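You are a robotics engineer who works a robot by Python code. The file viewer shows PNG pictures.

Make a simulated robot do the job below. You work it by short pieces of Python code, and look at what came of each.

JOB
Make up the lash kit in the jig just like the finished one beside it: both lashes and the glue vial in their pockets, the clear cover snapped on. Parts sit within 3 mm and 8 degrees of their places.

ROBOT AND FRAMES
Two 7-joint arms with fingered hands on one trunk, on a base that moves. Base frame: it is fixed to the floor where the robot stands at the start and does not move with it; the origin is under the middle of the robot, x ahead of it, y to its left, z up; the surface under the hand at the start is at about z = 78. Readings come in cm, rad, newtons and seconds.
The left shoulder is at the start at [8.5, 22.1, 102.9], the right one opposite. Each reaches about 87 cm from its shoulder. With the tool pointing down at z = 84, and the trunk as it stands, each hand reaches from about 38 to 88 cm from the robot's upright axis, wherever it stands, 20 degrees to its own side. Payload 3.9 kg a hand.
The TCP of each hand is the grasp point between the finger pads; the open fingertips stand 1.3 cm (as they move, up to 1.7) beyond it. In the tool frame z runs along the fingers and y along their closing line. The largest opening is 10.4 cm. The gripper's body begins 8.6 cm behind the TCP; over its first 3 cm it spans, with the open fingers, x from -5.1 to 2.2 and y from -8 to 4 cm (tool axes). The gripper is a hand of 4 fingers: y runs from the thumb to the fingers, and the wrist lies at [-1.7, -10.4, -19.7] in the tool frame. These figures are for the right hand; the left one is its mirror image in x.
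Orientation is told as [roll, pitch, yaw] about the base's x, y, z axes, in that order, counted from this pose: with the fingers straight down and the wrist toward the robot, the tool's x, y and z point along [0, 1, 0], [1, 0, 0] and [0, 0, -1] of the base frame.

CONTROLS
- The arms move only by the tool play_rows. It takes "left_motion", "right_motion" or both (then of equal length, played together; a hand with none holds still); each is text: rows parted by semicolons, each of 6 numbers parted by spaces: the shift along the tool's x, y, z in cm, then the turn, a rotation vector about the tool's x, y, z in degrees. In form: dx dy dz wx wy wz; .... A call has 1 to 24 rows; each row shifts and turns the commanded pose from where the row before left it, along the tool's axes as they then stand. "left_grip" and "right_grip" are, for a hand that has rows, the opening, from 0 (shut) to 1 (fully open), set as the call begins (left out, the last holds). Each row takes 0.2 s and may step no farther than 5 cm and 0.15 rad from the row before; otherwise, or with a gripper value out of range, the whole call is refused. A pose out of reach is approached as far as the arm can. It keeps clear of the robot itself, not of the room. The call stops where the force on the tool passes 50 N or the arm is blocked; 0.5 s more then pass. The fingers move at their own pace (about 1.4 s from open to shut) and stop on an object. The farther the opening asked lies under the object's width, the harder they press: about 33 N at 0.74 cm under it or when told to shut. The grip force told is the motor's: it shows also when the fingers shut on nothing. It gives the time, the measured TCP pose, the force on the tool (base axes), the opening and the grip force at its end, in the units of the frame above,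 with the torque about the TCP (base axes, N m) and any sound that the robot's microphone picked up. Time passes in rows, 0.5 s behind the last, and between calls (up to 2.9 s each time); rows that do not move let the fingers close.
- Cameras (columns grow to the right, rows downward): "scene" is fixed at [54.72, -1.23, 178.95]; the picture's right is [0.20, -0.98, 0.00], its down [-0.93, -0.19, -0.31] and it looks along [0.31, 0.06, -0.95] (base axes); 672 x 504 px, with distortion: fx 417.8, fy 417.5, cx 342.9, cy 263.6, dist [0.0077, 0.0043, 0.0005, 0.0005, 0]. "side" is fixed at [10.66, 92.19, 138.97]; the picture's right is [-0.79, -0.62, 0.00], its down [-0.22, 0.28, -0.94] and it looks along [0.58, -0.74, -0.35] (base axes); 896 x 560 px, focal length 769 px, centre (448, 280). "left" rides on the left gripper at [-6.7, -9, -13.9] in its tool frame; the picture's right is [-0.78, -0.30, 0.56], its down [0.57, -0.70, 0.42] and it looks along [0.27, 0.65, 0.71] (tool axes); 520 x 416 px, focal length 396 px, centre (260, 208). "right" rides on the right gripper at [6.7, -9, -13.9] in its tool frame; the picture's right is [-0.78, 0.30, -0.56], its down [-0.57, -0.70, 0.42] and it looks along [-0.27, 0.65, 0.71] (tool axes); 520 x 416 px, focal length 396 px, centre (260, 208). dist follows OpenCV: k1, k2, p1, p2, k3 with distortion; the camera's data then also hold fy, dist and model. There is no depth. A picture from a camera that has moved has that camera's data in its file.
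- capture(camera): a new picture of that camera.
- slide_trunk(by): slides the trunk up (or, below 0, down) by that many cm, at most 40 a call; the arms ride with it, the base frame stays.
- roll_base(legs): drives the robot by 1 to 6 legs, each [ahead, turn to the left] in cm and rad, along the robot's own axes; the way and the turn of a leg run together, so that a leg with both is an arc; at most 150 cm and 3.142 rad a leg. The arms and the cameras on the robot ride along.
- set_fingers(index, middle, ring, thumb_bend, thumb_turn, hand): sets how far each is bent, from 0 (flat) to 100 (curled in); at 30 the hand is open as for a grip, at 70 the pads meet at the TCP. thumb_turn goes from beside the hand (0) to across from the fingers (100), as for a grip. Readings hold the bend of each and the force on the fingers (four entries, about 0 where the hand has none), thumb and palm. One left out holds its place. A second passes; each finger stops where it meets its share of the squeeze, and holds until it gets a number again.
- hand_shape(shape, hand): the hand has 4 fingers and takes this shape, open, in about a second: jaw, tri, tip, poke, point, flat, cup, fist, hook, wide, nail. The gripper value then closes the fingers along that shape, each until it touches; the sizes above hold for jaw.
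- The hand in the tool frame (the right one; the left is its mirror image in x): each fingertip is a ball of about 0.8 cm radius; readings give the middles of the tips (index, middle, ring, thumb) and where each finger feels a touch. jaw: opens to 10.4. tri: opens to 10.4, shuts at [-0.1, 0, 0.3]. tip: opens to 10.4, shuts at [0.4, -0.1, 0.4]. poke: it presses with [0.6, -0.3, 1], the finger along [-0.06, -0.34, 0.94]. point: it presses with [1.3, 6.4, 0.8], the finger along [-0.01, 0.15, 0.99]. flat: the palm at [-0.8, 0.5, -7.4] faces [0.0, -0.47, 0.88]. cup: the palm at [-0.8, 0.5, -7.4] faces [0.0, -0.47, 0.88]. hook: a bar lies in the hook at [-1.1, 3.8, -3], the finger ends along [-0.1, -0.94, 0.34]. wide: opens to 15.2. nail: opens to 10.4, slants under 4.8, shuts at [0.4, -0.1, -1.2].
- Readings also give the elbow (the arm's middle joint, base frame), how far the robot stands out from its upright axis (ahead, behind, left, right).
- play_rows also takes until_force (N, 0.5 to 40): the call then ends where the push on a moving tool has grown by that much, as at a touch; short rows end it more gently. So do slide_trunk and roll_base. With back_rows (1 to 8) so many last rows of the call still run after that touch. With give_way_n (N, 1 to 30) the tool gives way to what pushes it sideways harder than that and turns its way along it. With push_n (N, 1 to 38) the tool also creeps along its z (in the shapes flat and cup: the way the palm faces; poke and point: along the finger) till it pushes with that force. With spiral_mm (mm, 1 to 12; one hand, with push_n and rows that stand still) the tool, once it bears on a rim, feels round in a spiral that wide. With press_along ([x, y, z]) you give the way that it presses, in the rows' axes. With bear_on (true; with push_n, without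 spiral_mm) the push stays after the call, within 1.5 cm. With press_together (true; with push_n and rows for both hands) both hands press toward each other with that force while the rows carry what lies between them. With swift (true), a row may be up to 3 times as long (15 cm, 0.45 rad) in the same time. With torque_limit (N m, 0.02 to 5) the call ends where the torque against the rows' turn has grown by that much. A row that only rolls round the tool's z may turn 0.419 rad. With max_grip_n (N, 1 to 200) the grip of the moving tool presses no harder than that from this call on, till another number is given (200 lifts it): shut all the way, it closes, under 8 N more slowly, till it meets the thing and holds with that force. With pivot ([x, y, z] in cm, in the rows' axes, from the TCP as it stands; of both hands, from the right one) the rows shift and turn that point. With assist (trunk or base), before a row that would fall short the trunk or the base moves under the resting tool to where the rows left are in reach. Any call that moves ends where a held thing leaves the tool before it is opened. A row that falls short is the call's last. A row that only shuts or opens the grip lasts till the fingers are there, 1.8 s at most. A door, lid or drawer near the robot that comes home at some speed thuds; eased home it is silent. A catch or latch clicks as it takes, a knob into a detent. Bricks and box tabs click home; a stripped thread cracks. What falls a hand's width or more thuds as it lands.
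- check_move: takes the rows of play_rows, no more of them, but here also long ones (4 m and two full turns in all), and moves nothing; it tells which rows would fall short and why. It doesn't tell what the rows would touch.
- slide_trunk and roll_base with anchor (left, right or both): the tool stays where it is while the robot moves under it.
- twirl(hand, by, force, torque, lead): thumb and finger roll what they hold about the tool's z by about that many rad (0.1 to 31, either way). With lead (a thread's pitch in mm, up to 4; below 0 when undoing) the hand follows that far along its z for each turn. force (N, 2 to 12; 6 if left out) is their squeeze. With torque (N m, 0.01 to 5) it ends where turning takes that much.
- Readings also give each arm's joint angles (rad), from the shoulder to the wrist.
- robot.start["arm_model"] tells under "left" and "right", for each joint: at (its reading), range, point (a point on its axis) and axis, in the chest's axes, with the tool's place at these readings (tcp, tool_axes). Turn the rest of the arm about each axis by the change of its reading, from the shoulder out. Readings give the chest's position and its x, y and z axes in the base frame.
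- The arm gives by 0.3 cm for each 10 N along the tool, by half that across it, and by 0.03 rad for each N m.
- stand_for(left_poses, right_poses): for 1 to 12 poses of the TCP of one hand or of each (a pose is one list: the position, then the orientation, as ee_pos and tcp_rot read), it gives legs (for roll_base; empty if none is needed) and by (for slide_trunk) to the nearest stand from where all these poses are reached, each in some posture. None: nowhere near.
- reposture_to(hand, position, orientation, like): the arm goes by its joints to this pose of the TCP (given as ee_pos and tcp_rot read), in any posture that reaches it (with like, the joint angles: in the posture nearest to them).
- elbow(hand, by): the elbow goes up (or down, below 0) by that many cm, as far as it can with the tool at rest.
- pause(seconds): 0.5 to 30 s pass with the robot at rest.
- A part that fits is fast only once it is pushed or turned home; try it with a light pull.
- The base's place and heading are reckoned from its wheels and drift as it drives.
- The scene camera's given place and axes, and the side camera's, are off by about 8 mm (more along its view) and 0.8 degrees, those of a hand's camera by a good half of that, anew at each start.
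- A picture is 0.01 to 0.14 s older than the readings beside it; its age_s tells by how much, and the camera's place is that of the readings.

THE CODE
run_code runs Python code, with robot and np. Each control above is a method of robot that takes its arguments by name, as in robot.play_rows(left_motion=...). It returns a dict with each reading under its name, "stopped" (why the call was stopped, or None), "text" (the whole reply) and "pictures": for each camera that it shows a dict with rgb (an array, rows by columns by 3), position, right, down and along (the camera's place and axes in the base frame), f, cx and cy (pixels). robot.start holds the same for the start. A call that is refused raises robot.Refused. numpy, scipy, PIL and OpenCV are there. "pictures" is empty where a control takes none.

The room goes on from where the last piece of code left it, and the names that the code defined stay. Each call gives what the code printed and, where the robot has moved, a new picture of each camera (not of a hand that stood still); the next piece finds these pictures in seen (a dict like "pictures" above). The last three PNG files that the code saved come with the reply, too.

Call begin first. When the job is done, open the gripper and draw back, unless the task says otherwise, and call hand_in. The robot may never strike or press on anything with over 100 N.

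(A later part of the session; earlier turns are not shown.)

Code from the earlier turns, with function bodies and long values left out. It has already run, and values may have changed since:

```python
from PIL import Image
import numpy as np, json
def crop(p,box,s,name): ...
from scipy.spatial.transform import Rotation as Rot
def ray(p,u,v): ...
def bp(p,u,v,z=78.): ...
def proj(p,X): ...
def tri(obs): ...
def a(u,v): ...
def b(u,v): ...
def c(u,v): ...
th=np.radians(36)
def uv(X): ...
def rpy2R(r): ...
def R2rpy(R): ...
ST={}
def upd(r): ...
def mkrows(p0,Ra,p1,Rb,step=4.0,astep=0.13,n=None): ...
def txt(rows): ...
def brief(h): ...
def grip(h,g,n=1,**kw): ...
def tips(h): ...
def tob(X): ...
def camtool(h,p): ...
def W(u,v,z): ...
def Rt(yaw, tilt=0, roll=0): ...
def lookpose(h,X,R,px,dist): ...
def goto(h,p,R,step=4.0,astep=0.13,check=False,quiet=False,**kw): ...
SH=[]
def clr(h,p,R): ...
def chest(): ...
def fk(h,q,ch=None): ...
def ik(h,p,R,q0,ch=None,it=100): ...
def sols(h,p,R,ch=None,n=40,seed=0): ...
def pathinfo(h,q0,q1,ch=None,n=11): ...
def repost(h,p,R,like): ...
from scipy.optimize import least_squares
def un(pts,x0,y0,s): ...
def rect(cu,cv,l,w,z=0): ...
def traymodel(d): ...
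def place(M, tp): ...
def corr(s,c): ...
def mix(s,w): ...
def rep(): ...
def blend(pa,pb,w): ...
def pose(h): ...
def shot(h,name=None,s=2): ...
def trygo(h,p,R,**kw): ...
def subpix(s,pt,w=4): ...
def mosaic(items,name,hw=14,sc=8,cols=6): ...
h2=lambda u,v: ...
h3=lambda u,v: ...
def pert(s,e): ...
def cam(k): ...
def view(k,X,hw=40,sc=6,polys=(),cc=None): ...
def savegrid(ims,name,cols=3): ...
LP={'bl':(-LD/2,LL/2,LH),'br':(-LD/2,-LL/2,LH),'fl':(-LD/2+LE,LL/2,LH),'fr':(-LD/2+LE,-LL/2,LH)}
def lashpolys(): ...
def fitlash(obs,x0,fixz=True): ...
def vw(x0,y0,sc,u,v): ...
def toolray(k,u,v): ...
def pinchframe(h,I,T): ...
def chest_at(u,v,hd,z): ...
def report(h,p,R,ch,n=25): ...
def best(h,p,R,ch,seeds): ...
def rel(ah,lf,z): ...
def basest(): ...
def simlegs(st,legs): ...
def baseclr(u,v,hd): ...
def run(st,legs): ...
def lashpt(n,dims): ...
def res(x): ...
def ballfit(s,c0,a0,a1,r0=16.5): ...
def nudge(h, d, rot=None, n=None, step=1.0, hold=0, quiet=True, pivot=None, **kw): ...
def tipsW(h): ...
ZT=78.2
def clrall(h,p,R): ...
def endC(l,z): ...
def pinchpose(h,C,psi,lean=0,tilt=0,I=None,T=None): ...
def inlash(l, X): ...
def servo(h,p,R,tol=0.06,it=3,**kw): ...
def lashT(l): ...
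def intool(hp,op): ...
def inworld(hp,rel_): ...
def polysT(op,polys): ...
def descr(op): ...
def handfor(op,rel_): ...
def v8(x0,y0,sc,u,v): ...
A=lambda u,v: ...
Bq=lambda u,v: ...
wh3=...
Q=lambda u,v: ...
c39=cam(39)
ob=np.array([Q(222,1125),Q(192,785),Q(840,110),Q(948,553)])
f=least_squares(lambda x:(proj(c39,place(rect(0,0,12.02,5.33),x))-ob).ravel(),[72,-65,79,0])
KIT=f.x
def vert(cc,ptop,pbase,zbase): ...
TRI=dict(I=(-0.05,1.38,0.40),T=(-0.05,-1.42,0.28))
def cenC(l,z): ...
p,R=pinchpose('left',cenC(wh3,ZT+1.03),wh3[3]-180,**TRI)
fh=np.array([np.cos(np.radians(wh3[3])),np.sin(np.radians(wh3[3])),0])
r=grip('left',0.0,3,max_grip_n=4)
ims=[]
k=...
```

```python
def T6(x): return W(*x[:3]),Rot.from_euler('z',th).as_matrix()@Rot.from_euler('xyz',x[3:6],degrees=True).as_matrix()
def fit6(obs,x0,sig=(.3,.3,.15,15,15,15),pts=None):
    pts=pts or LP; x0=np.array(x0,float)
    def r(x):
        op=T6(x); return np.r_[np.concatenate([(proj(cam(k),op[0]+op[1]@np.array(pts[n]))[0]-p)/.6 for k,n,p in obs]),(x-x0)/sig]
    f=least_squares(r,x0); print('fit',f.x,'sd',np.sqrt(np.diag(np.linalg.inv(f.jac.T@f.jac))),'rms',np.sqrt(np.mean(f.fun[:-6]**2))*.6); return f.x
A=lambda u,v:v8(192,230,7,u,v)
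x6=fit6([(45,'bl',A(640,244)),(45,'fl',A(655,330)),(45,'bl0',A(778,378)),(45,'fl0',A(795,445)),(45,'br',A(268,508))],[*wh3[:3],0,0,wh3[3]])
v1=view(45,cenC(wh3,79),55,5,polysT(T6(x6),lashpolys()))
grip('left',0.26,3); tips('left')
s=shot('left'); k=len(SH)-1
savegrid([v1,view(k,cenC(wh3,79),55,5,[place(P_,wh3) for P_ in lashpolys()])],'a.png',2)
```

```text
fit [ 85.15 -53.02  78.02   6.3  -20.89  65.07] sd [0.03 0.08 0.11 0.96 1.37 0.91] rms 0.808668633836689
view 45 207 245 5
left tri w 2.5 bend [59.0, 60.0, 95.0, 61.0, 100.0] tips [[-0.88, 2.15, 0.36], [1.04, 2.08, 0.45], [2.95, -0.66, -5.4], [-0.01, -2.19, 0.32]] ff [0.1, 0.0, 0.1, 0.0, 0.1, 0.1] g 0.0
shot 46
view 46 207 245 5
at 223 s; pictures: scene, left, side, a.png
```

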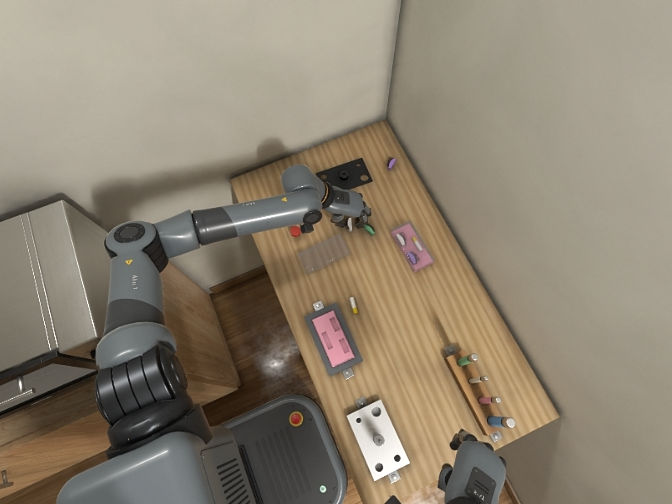

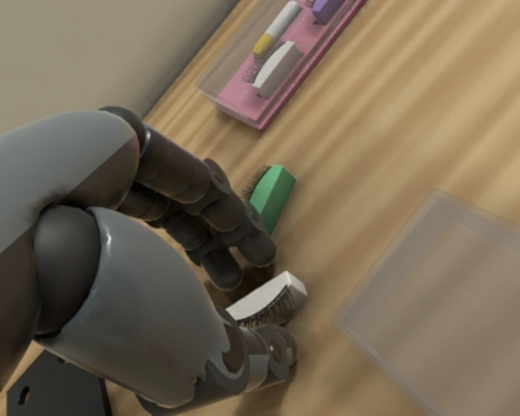

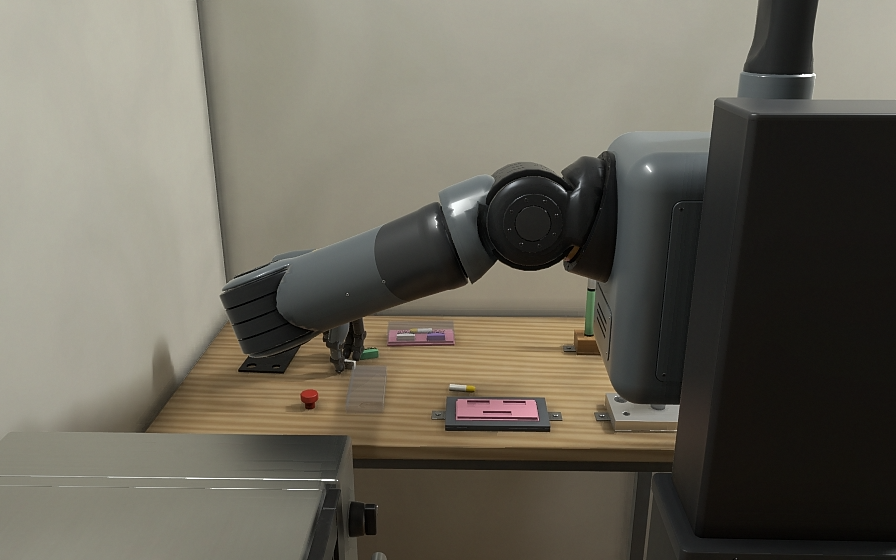

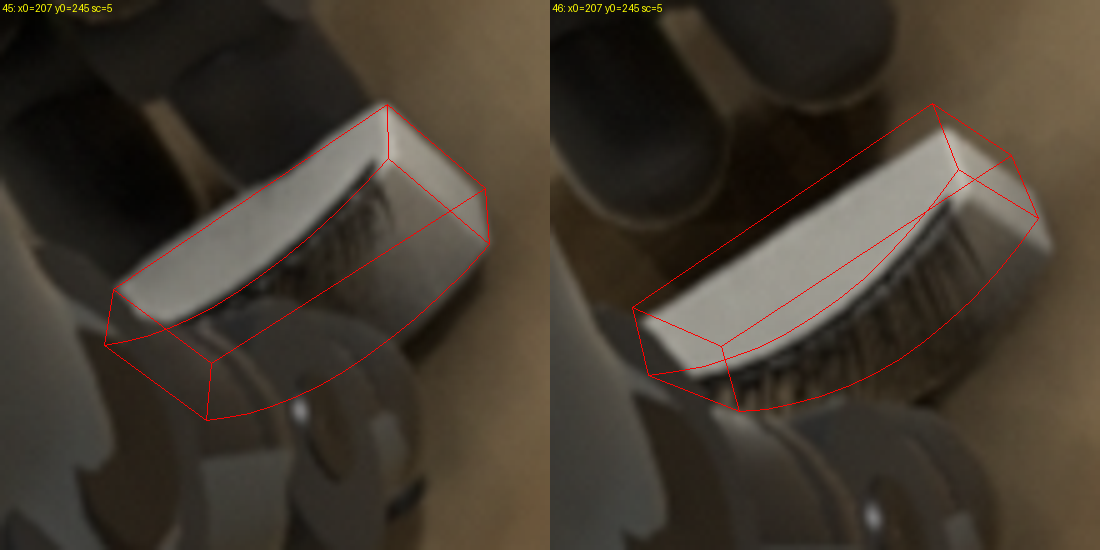

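```python
A=lambda u,v:v8(207,245,5,u-550,v)
wh4=fitlash([(46,'bl',A(947,125)),(46,'fl',A(972,192)),(46,'fl0',A(1055,250)),(46,'br',A(645,322))],wh3)
print(inlash(wh4,tipsW('left')[[0,1,3]]))
t=inlash(wh4,tipsW('left')[[0,1,3]]); df=-((t[0,0]+t[1,0])/2+t[2,0])/2; dz=1.05-t[:,2].mean(); print(df,dz)
nudge('left',df*fh+[0,0,dz],n=2,hold=1); print(inlash(wh4,tipsW('left')[[0,1,3]]))
ims=[]
for g in(0.2,0.165,0.13,0.095,0.06):
    grip('left',g,2,max_grip_n=3); s=shot('left'); tips('left'); k=len(SH)-1
    ims.append(view(k,cenC(wh4,79),52,5,[place(P_,wh4) for P_ in lashpolys()]))
savegrid(ims,'a.png',3)
```

```text
lash [ 85.11 -52.89  78.2   70.05] rms 0.5583036485098636
[[-2.45  0.72  0.97]
 [-2.32 -1.2   0.89]
 [ 1.91  0.    0.84]]
0.2370926722411263 0.14886786822232811
[[-2.32  0.72  1.11]
 [-2.19 -1.2   1.03]
 [ 2.05 -0.    0.98]]
shot 47
left tri w 2.19 bend [62.0, 62.0, 95.0, 61.0, 100.0] tips [[-0.86, 1.83, 0.42], [1.16, 1.82, 0.43], [2.95, -0.66, -5.4], [0.02, -1.88, 0.26]] ff [0.0, 0.1, 0.1, 0.0, 0.0, 0.0] g 0.1
view 47 213 249 5
shot 48
left tri w 1.77 bend [63.0, 63.0, 95.0, 63.0, 100.0] tips [[-0.86, 1.56, 0.41], [1.16, 1.75, 0.4], [2.95, -0.66, -5.4], [0.01, -1.85, 0.32]] ff [0.1, 0.0, 0.0, 0.0, 0.0, 0.1] g 0.1
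view 48 213 249 5
shot 49
left tri w 1.41 bend [65.0, 65.0, 98.0, 65.0, 100.0] tips [[-0.87, 1.45, 0.4], [1.11, 1.39, 0.32], [3.05, -0.62, -5.9], [0.1, -1.37, 0.21]] ff [0.7, 0.5, 0.1, 0.0, 1.2, 0.0] g 2.8
view 49 213 249 5
shot 50
left tri w 1.31 bend [65.0, 65.0, 98.0, 66.0, 100.0] tips [[-0.87, 1.45, 0.4], [1.11, 1.39, 0.32], [3.05, -0.62, -5.9], [-0.02, -1.4, 0.24]] ff [0.9, 0.5, 0.0, 0.1, 1.3, 0.1] g 2.7
view 50 213 249 5
shot 51
left tri w 1.23 bend [65.0, 66.0, 98.0, 65.0, 100.0] tips [[-0.84, 1.4, 0.42], [1.15, 1.26, 0.27], [3.05, -0.62, -5.9], [-0.02, -1.28, 0.22]] ff [1.1, 1.0, 0.1, 0.0, 2.3, 0.0] g 3.2
view 51 213 249 5
at 230 s; pictures: scene, left, side, a.png
```

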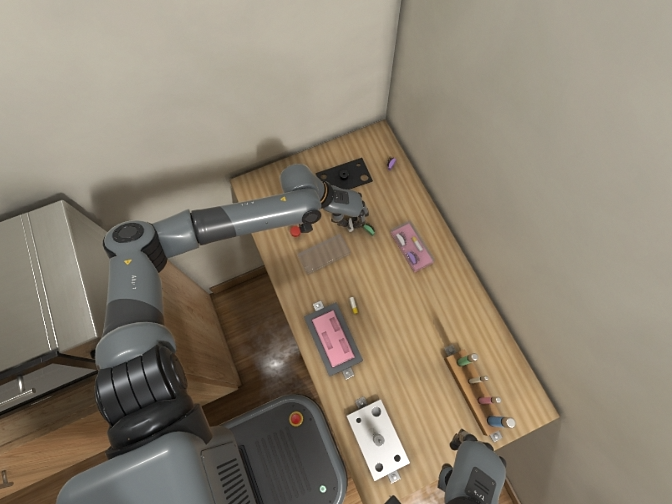

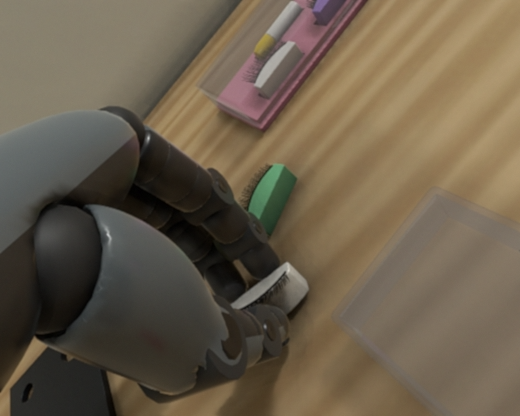

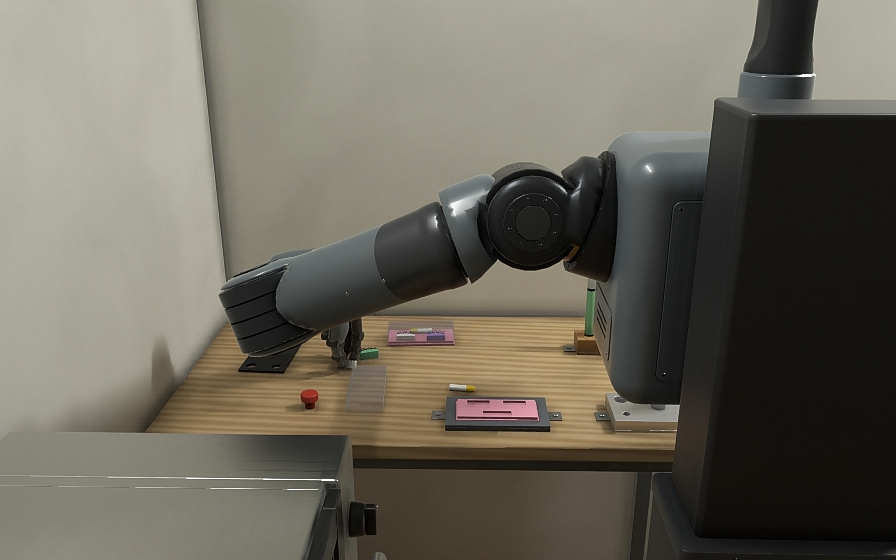

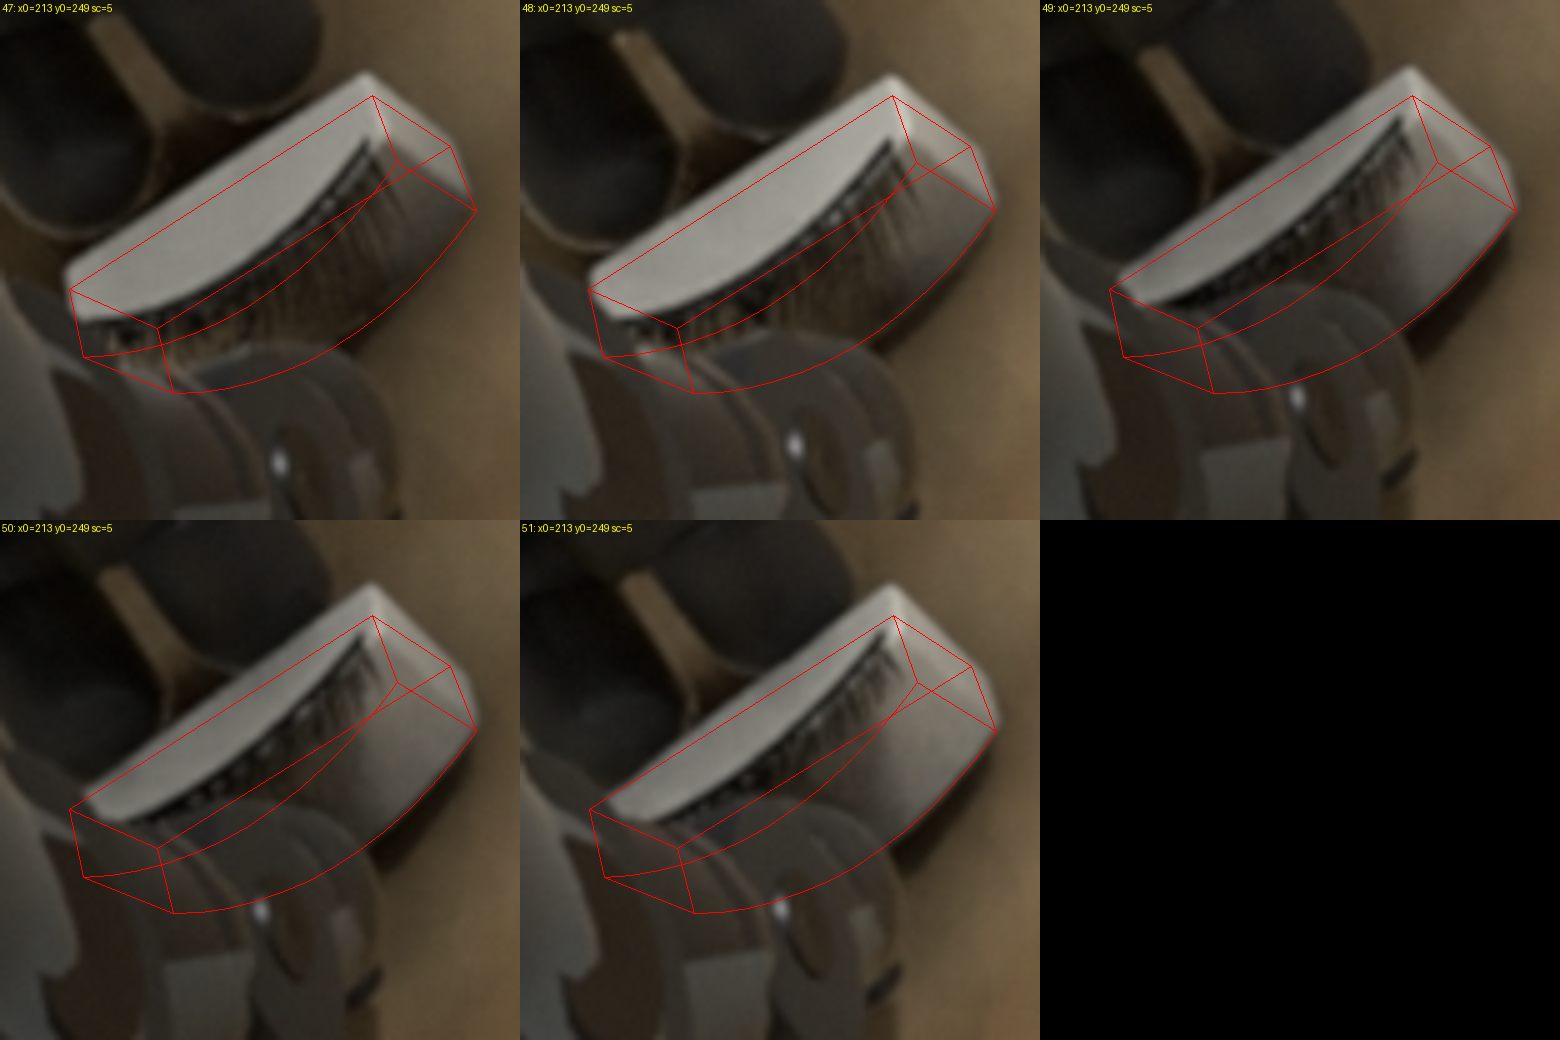

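```python
grip('left',0.16,2); grip('left',0.22,2); nudge('left',0.3*fh,n=2); grip('left',0.3,2); nudge('left',0.15*fh,n=1); tips('left')
r=nudge('left',(0,0,4),step=0.5); 
upd(robot.hand_shape(shape='tip',hand='left')); grip('left',0.44,2); tips('left')
s=shot('left'); kA=len(SH)-1
for nm,C,psi in[('pick',W(85.1,-53,79.2),160),('B',W(56.3,-38.6,80.6),180),('A',W(62,-38.6,80.6),180)]:
    p,R=pinchpose('left',C,psi); print(nm); report('left',p,R,None,30)
savegrid([view(kA,cenC(wh4,79),52,8,[place(P_,wh4) for P_ in lashpolys()])],'a.png',1)
```

```text
left tri w 2.95 bend [58.0, 58.0, 95.0, 59.0, 100.0] tips [[-0.97, 2.31, 0.32], [1.07, 2.29, 0.42], [3.01, -0.7, -5.37], [0.04, -2.4, 0.24]] ff [0.0, 0.1, 0.1, 0.1, 0.0, 0.1] g 0.0
left tip w 4.58 bend [53.0, 93.0, 95.0, 53.0, 100.0] tips [[-0.91, 2.84, 0.42], [1.09, -0.42, -4.59], [3.01, -0.7, -5.37], [0.03, -3.14, 0.27]] ff [0.1, 0.0, 0.0, 0.1, 0.0, 0.1] g 0.1
shot 52
pick
   clear left wall 8.5 back wall 13.9 n 7
      [ 0.72  0.93 -0.39  0.68  1.62 -1.78 -2.02] margin 0.23 elb [ 77.74 -27.73 107.55]
      [ 1.08  1.   -2.38  0.37  0.16  1.61  0.57] margin 0.18 elb [ 77.53 -29.86 111.42]
B
   clear left wall 36.6 back wall 32.5 n 5
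      [ 1.06  1.65 -1.64  2.35  1.85 -0.44 -0.88] margin 0.17 elb [ 85.14 -18.   122.56]
      [ 0.72  1.61 -1.43  2.02 -0.88  0.53  1.66] margin 0.50 elb [ 85.73 -16.8  119.27]
A
   clear left wall 30.9 back wall 32.5 n 7
      [ 1.53  1.69 -2.13  2.21  2.32 -0.47 -1.35] margin 0.30 elb [ 84.45 -17.94 126.2 ]
      [ 0.2   1.63 -0.88  1.92 -0.87  0.7   1.54] margin 0.59 elb [ 86.5  -12.49 117.84]
view 52 256 266 8
at 240 s; pictures: scene, left, side, a.png
```

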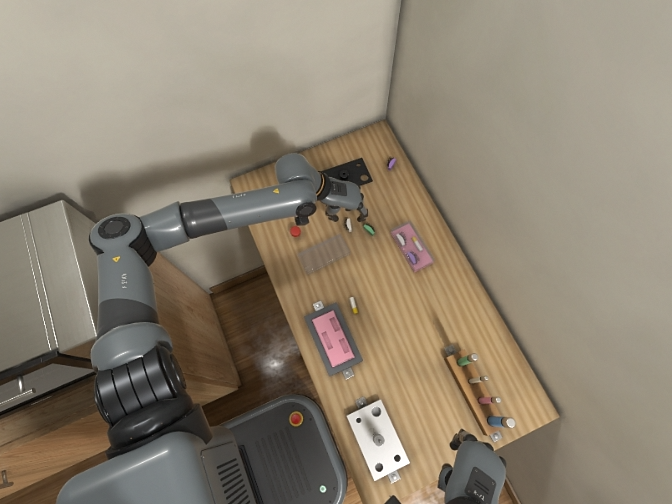

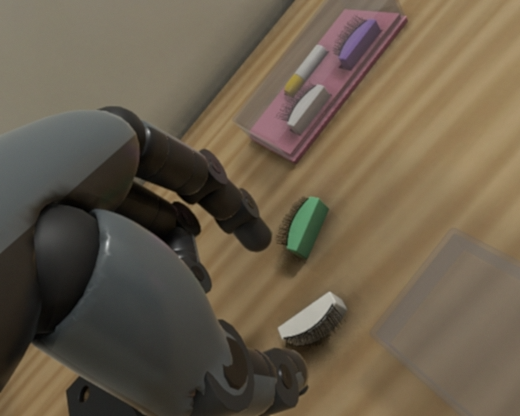

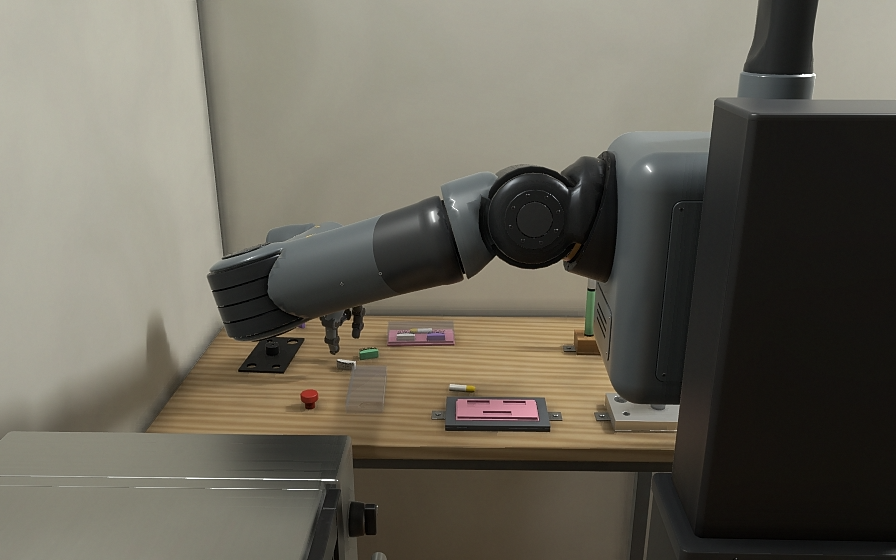

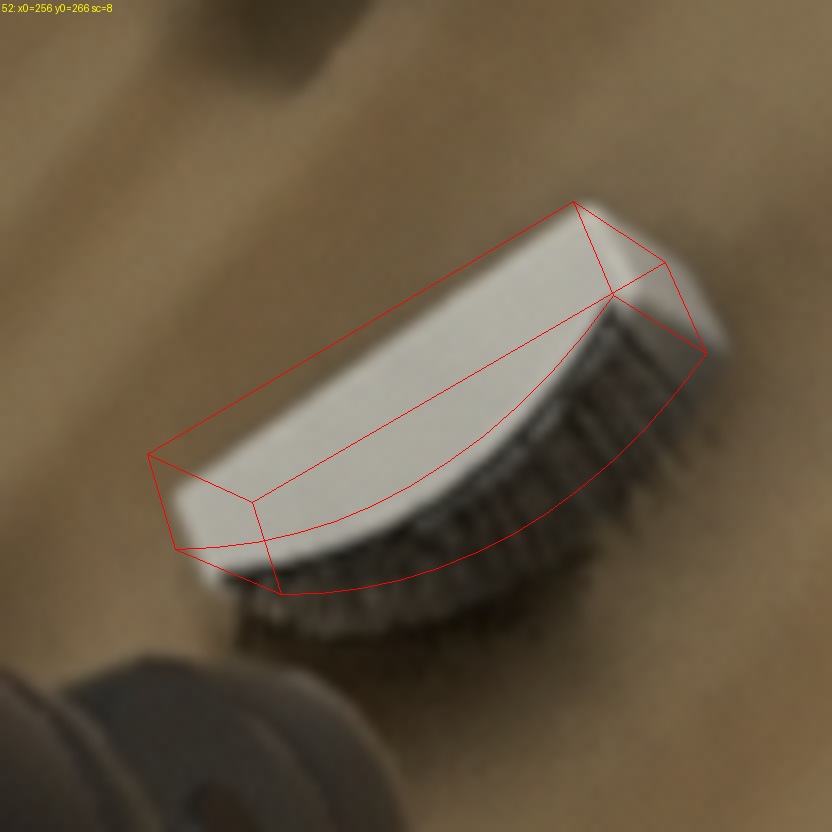

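```python
A=lambda u,v:v8(256,266,8,u,v)
obsA=[(kA,'bl',A(588,198)),(kA,'fl',A(636,288)),(kA,'fl0',A(730,346)),(kA,'br',A(172,494)),(kA,'fr',A(212,587))]
wh5=fitlash(obsA,wh4)
ks_=[]
for psi in(-155,wh5[3]-270):
    p,R=pinchpose('left',endC(wh5,83.0)+W(0,1,0),psi); print(clr('left',p,R))
    if trygo('left',p,R,astep=0.1): shot('left'); ks_.append(len(SH)-1); print(ST['left_joint angles'])
savegrid([view(kk,cenC(wh5,79),50,7.0 and 7,[place(P_,wh5) for P_ in lashpolys()]) for kk in ks_],'a.png',2)
```

```text
lash [ 85.04 -52.67  78.2   75.26] rms 0.12581611582074598
clear left wall 9.4 back wall 18.8
left pos [99.75  7.81 83.32] uv [ 85.29 -52.31  83.32] rpy° [  -0.34   -1.72 -108.69] F [-0.4, 0.5, -0.1] w 4.59 g 0.1 elb uv [ 84.25 -14.1  107.23] stop None
shot 53
[0.138, 1.182, -0.07, 1.396, 1.791, -1.262, -1.148]
clear left wall 8.3 back wall 16.3
left pos [99.43  7.54 83.25] uv [ 84.87 -52.34  83.25] rpy° [  -0.17   -1.55 -148.45] F [-0.2, 0.4, -0.5] w 4.59 g 0.0 elb uv [ 81.1  -23.04 107.53] stop None
shot 54
[0.546, 1.051, -0.279, 0.997, 1.726, -1.759, -1.794]
view 53 248 265 7
view 54 250 278 7
at 245 s; pictures: scene, left, side, a.png
```

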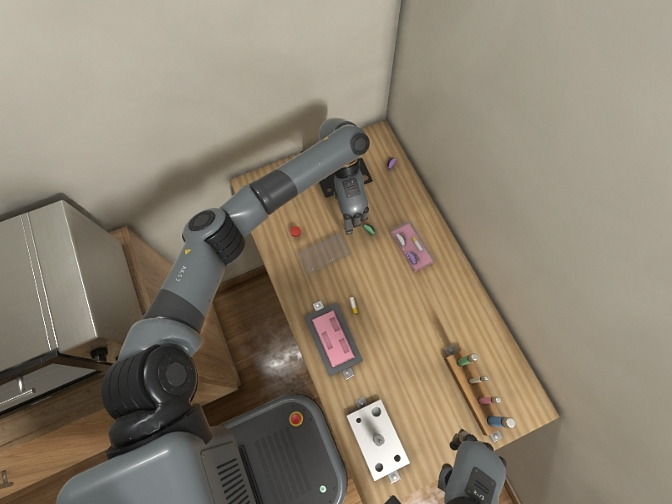

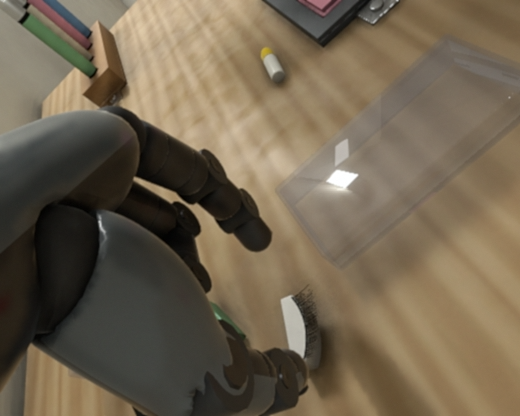

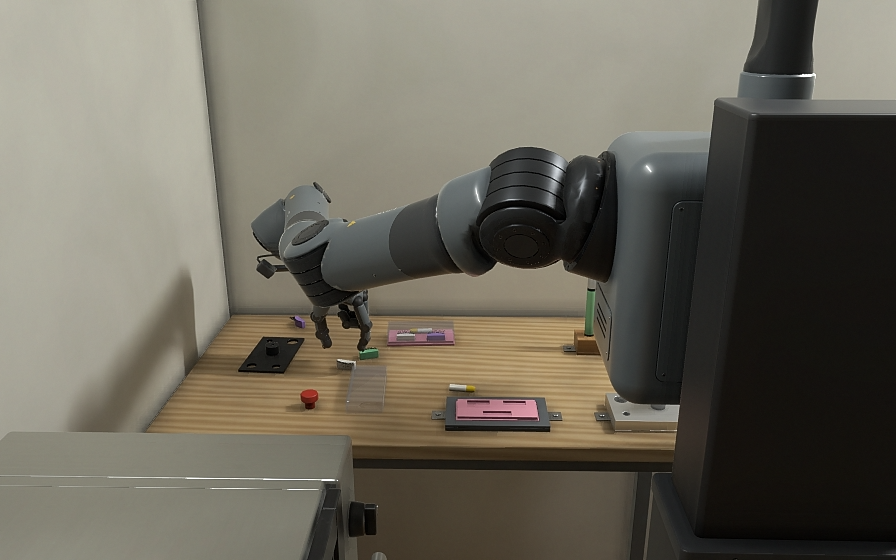

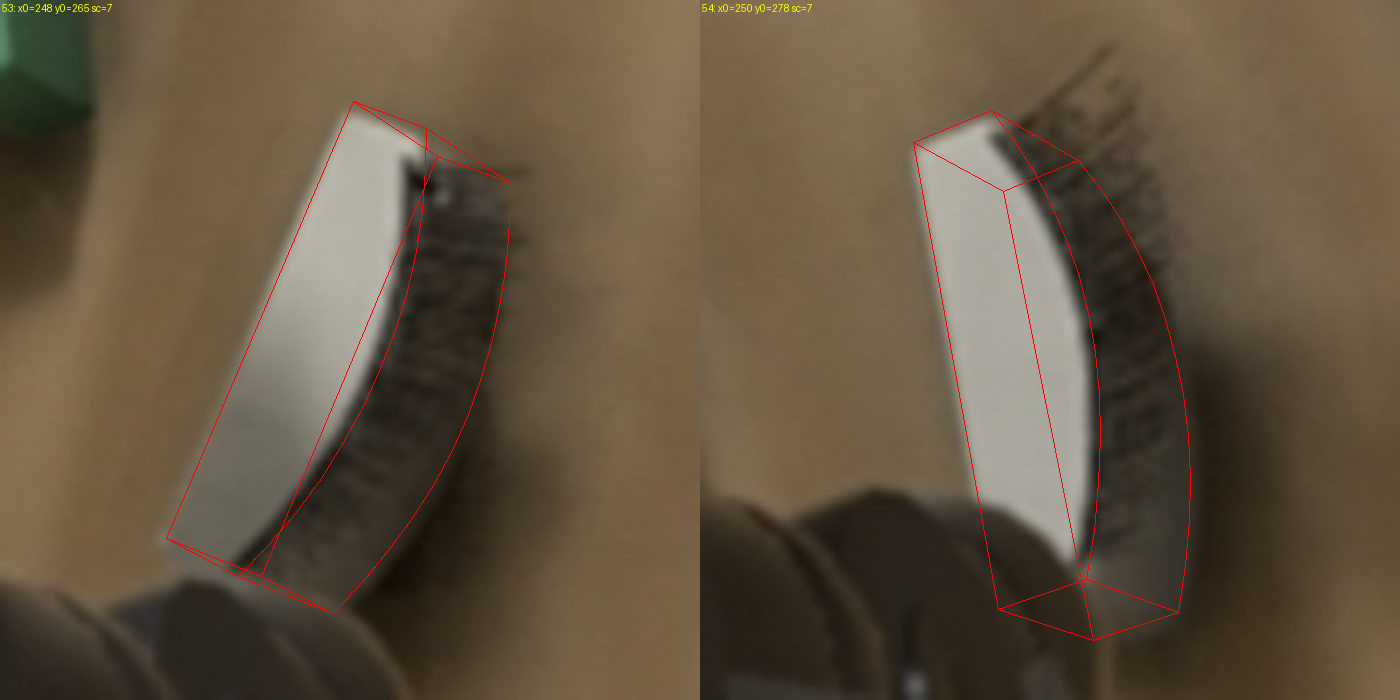

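```python
A=lambda u,v:v8(248,265,7,u,v); Bq=lambda u,v:v8(250,278,7,u-700,v)
wh5=fitlash(obsA+[(53,'bl',A(347,110)),(53,'br',A(158,543)),(54,'bl',Bq(911,150)),(54,'fl',Bq(990,117))],wh5,fixz=False); wh5[2]=ZT
p,R=pinchpose('left',endC(wh5,ZT+1.0),wh5[3]-270)
servo('left',p+[0,0,1.6],R); print(inlash(wh5,tipsW('left')[[0,3]]))
r=nudge('left',(0,0,-1.55),step=0.2,hold=1,until_force=3); print(r['stopped']); tips('left'); print(inlash(wh5,tipsW('left')[[0,3]]))
s=shot('left'); k=len(SH)-1
def tipcirc(k,idx=(0,3),r=.8):
    s=SH[k]; pos,R=s['pose']; c_=cam(k); out=[]
    for i in idx:
        X=pos+R@np.array(s['tips'][i]); d=X-c_['position']; d/=np.linalg.norm(d); e1=np.cross(d,[0,0,1.]); e1/=np.linalg.norm(e1); e2=np.cross(d,e1)
        out.append(np.array([X+r*(np.cos(t)*e1+np.sin(t)*e2) for t in np.linspace(0,2*np.pi,25)])); out.append(X[None])
    return out
savegrid([view(k,cenC(wh5,79),95,5,[place(P_,wh5) for P_ in lashpolys()]+tipcirc(k))],'a.png',1)
```

```text
lash [ 85.06 -52.72  78.15  75.26] rms 0.37243265693512584
[[-0.17  3.17  2.8 ]
 [-0.05 -3.1   2.68]]
None
left tip w 4.59 bend [53.0, 93.0, 95.0, 53.0, 100.0] tips [[-0.99, 3.05, 0.31], [1.09, -0.42, -4.59], [3.01, -0.7, -5.37], [0.03, -3.14, 0.27]] ff [0.0, 0.0, 0.0, 0.0, 0.0, 0.0] g 0.0
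[[-0.26  3.17  1.28]
 [-0.14 -3.1   1.17]]
shot 55
view 55 182 201 5
at 250 s; pictures: scene, left, side, a.png
```

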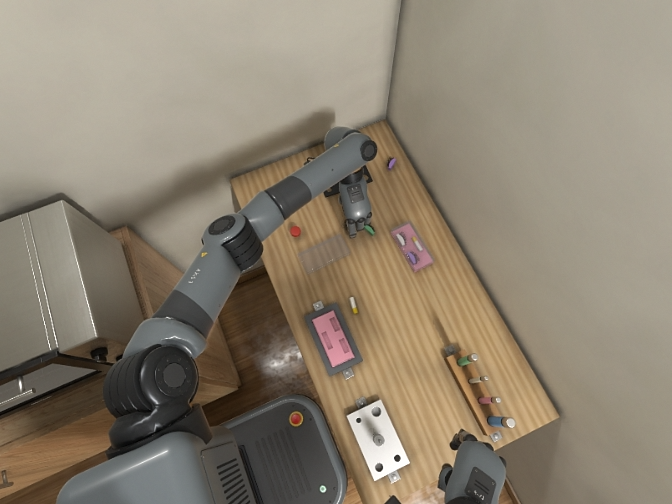

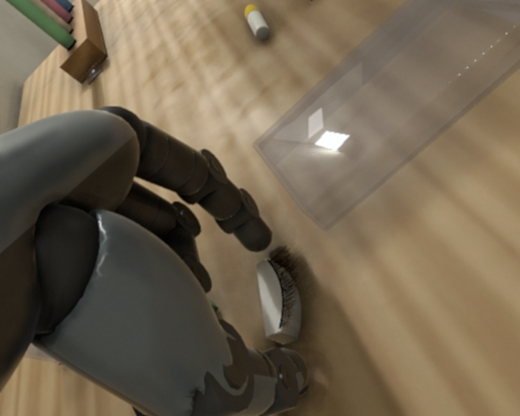

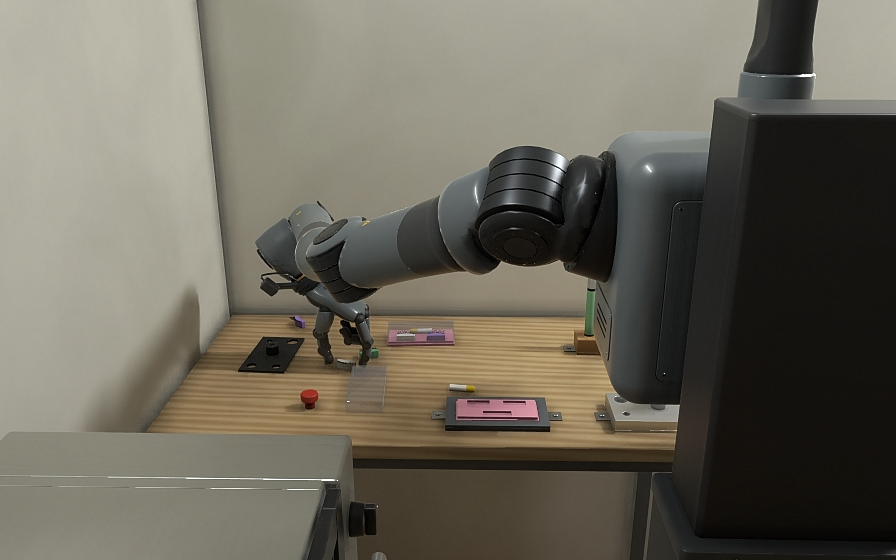

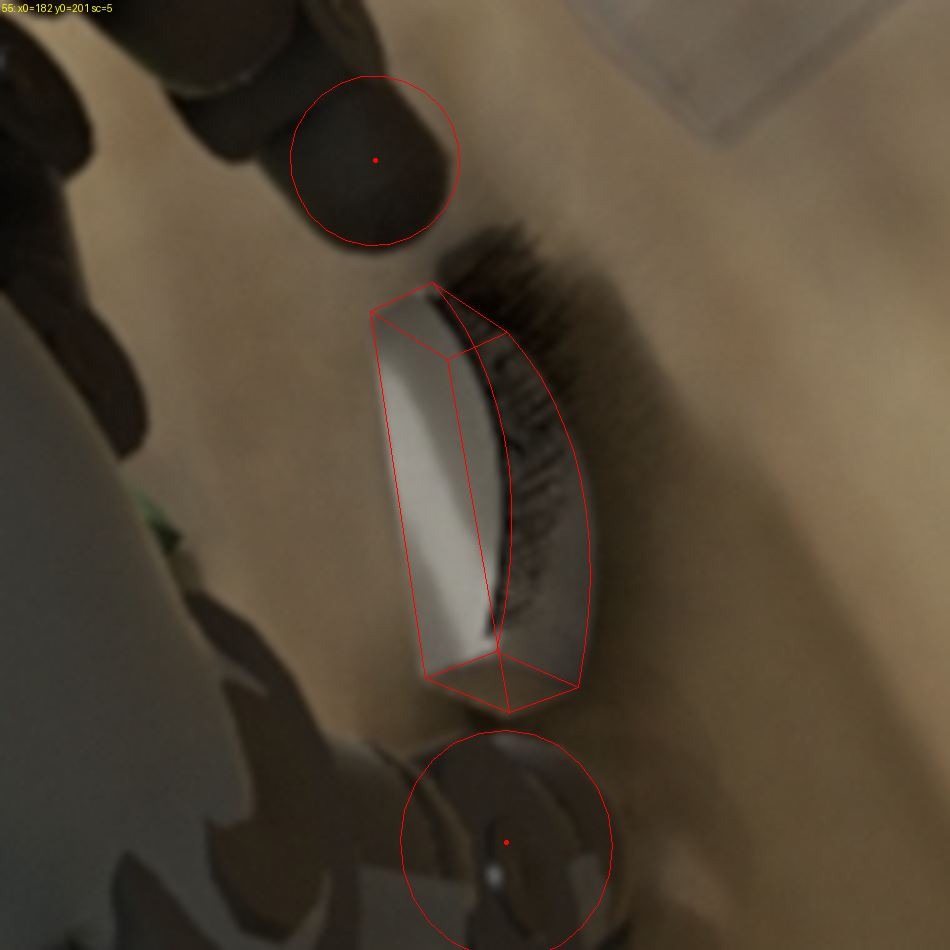

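```python
nudge('left',(0,0,-0.2),n=2,hold=1); print(inlash(wh5,tipsW('left')[[0,3]]))
grip('left',0.36,2,max_grip_n=2.5); grip('left',0.2,3,max_grip_n=2.5); tips('left'); print(inlash(wh5,tipsW('left')[[0,3]]))
s=shot('left'); k=len(SH)-1; HELD=intool(s['pose'],lashT(wh5))
def hv(k,hw=62,sc=4,polys=None):
    op=inworld(SH[k]['pose'],HELD); return view(k,op[0]+op[1]@[0,0,.7],hw,sc,polysT(op,polys or lashpolys()))
ims=[hv(k)]
nudge('left',(0,0,0.4),n=2,hold=1)
for i in range(5):
    s=shot('left'); tips('left'); ims.append(hv(len(SH)-1))
    if i<4:
        r=upd(robot.pause(seconds=2.5))
        if r['stopped']: print(r['stopped']); break
savegrid(ims,'a.png',3)
```

```text
[[-0.26  3.2   1.11]
 [-0.14 -3.08  1.  ]]
left tip w 2.67 bend [59.0, 96.0, 97.0, 60.0, 100.0] tips [[-0.83, 2.19, 0.51], [1.19, -0.36, -5.03], [2.98, -0.72, -5.83], [-0.06, -2.19, 0.31]] ff [3.1, 0.0, 0.0, 0.1, 3.0, 0.1] g 2.7
[[-0.26  2.33  0.89]
 [-0.22 -2.12  0.98]]
shot 56
view 56 214 234 4
shot 57
left tip w 2.67 bend [59.0, 96.0, 97.0, 60.0, 100.0] tips [[-0.83, 2.19, 0.51], [1.03, -0.35, -5.09], [2.98, -0.72, -5.83], [-0.06, -2.19, 0.31]] ff [3.0, 0.0, 0.0, 0.0, 3.1, 0.0] g 2.1
view 57 214 234 4
shot 58
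left tip w 2.67 bend [59.0, 96.0, 97.0, 60.0, 100.0] tips [[-0.83, 2.19, 0.51], [1.03, -0.35, -5.09], [2.98, -0.72, -5.83], [-0.06, -2.19, 0.31]] ff [3.0, 0.0, 0.0, 0.0, 3.1, 0.1] g 3.0
view 58 214 234 4
shot 59
left tip w 2.67 bend [59.0, 96.0, 97.0, 60.0, 100.0] tips [[-0.83, 2.19, 0.51], [1.03, -0.35, -5.09], [2.98, -0.72, -5.83], [-0.06, -2.19, 0.31]] ff [3.1, 0.0, 0.0, 0.1, 3.1, 0.0] g 2.3
view 59 214 234 4
shot 60
left tip w 2.67 bend [59.0, 96.0, 97.0, 60.0, 100.0] tips [[-0.83, 2.19, 0.51], [1.03, -0.35, -5.09], [2.98, -0.72, -5.83], [-0.06, -2.19, 0.31]] ff [3.0, 0.0, 0.0, 0.0, 3.0, 0.1] g 2.3
view 60 214 234 4
shot 61
left tip w 2.67 bend [59.0, 96.0, 97.0, 60.0, 100.0] tips [[-0.83, 2.19, 0.51], [1.03, -0.35, -5.09], [2.98, -0.72, -5.83], [-0.06, -2.19, 0.31]] ff [3.1, 0.1, 0.1, 0.0, 3.1, 0.1] g 2.2
view 61 214 234 4
at 268 s; pictures: scene, left, side, a.png
```

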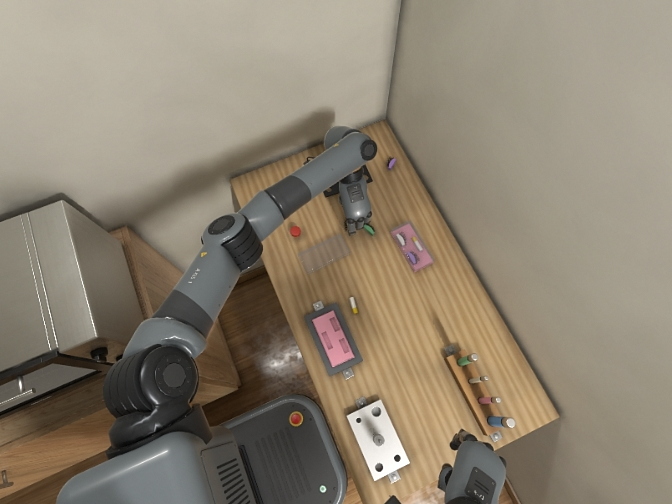

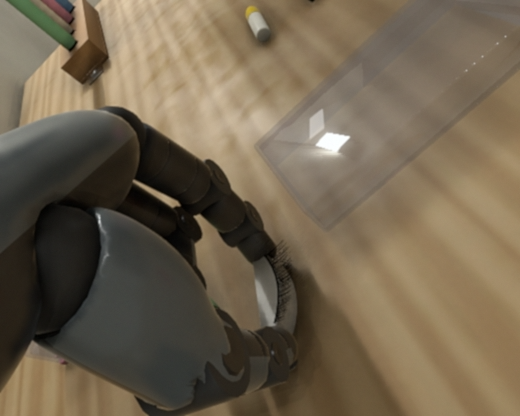

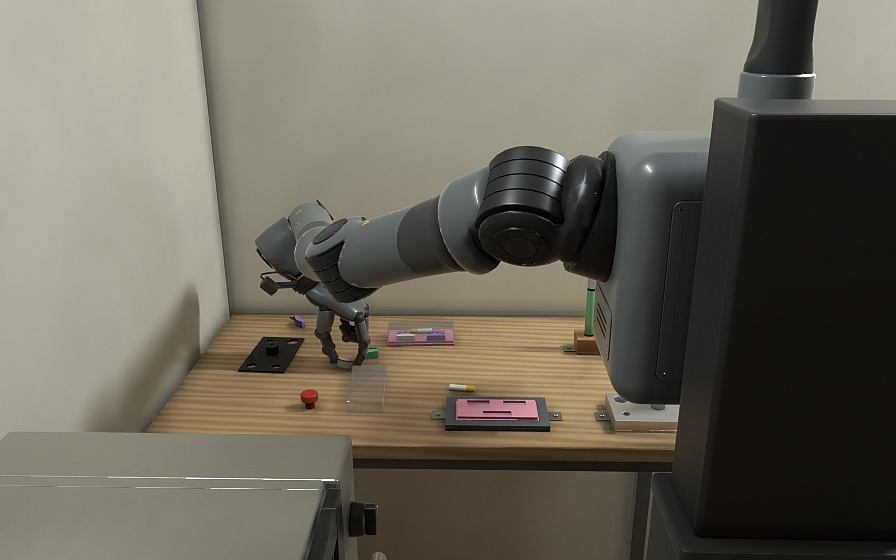

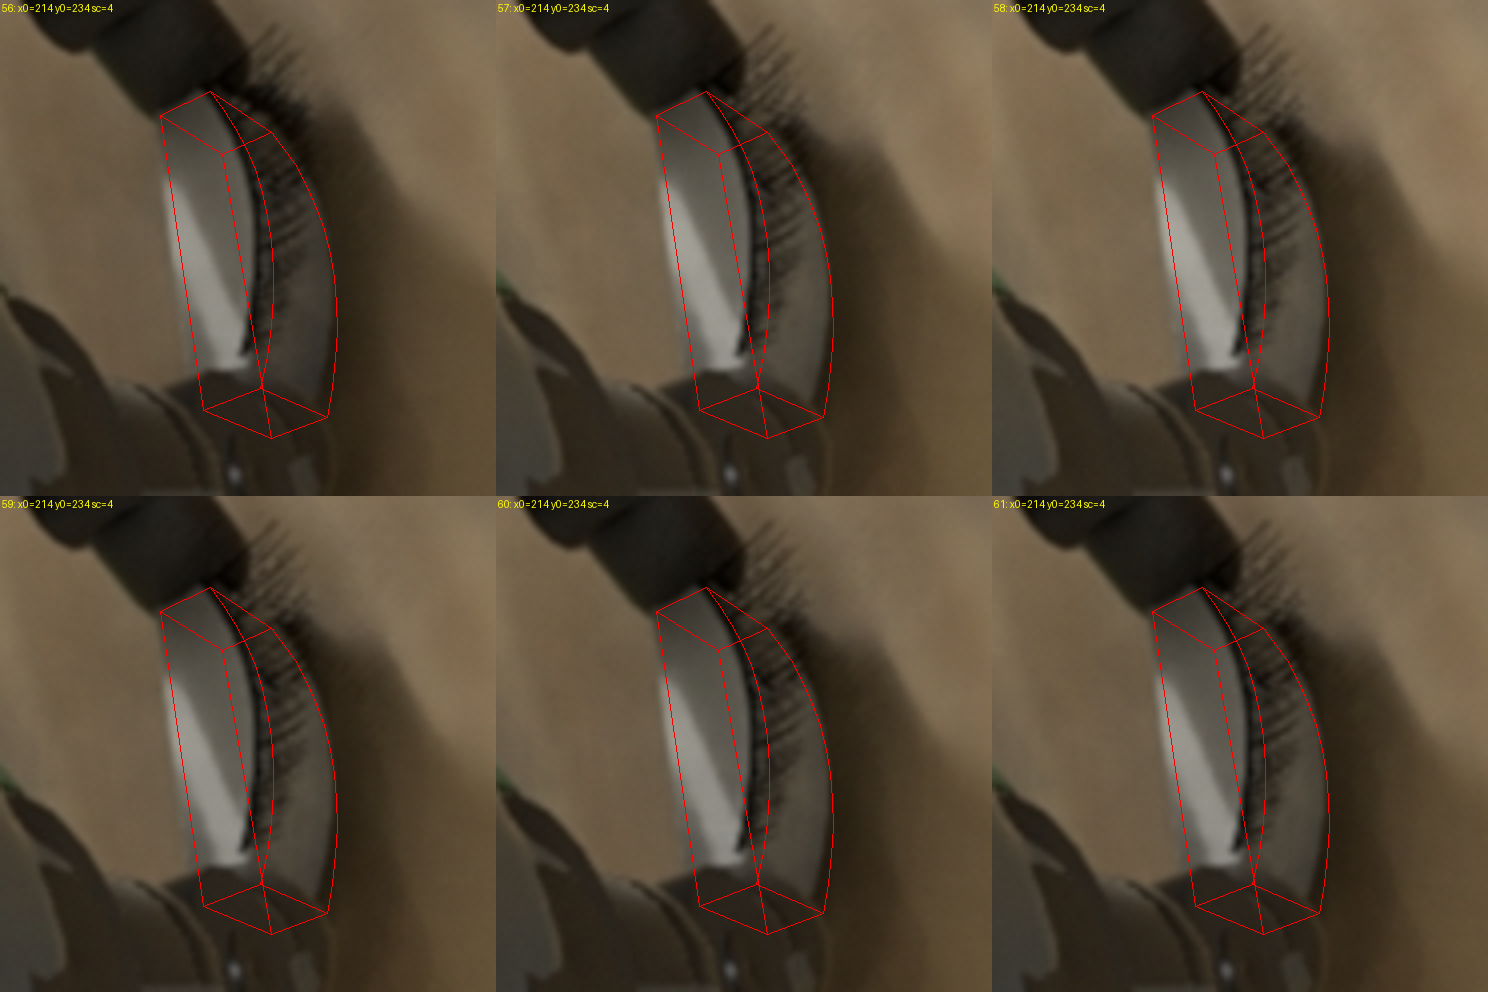

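```python
def carry(h,l,step=0.7,astep=0.03):
    p,R=handfor(lashT(l),HELD); ok=trygo(h,p,R,step=step,astep=astep) if len(mkrows(*pose(h),p,R,step,astep))<200 else False
    print('  q',ST[h+'_joint angles'],'ff',ST[h+'_finger forces'],ST[h+'_fingertips'][0],ST[h+'_fingertips'][3]); return ok and not ST['stopped']
ims=[]
for l in[(80,-52.9,ZT+0.9,82),(73,-53,ZT+0.9,90),(66,-52,ZT+1.2,90)]:
    ok=carry('left',l); shot('left'); ims.append(hv(len(SH)-1))
    if not ok: break
savegrid(ims,'a.png',3)
```

```text
left pos [96.18  3.56 80.55] uv [ 79.9  -53.65  80.55] rpy° [  -0.74   -1.32 -141.64] F [0.6, -0.3, 0.5] w 2.67 g 2.7 elb uv [ 80.86 -21.99 105.56] stop None
  q [0.457, 1.028, -0.293, 1.169, 1.744, -1.59, -1.597] ff [3.1, 0.0, 0.0, 0.0, 3.2, 0.1] [-0.83, 2.19, 0.51] [-0.06, -2.19, 0.31]
shot 62
view 62 214 234 4
left pos [90.71 -0.82 80.41] uv [ 72.9  -53.98  80.41] rpy° [  -0.23   -1.49 -133.67] F [0.1, -0.7, -0.2] w 2.67 g 2.8 elb uv [ 81.39 -18.36 103.84] stop None
  q [0.314, 1.026, -0.264, 1.482, 1.702, -1.396, -1.292] ff [3.1, 0.0, 0.0, 0.0, 3.1, 0.1] [-0.83, 2.19, 0.51] [-0.06, -2.19, 0.31]
shot 63
view 63 214 234 4
left pos [84.5  -3.69 80.89] uv [ 66.19 -52.65  80.89] rpy° [  -0.69   -1.15 -133.61] F [0.8, 0.5, -0.2] w 2.67 g 2.4 elb uv [ 81.26 -17.73 103.48] stop None
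  q [0.267, 1.009, -0.297, 1.695, 1.635, -1.321, -1.107] ff [3.1, 0.0, 0.0, 0.0, 3.1, 0.0] [-0.83, 2.19, 0.51] [-0.06, -2.19, 0.31]
shot 64
view 64 214 234 4
at 276 s; pictures: scene, left, side, a.png
```

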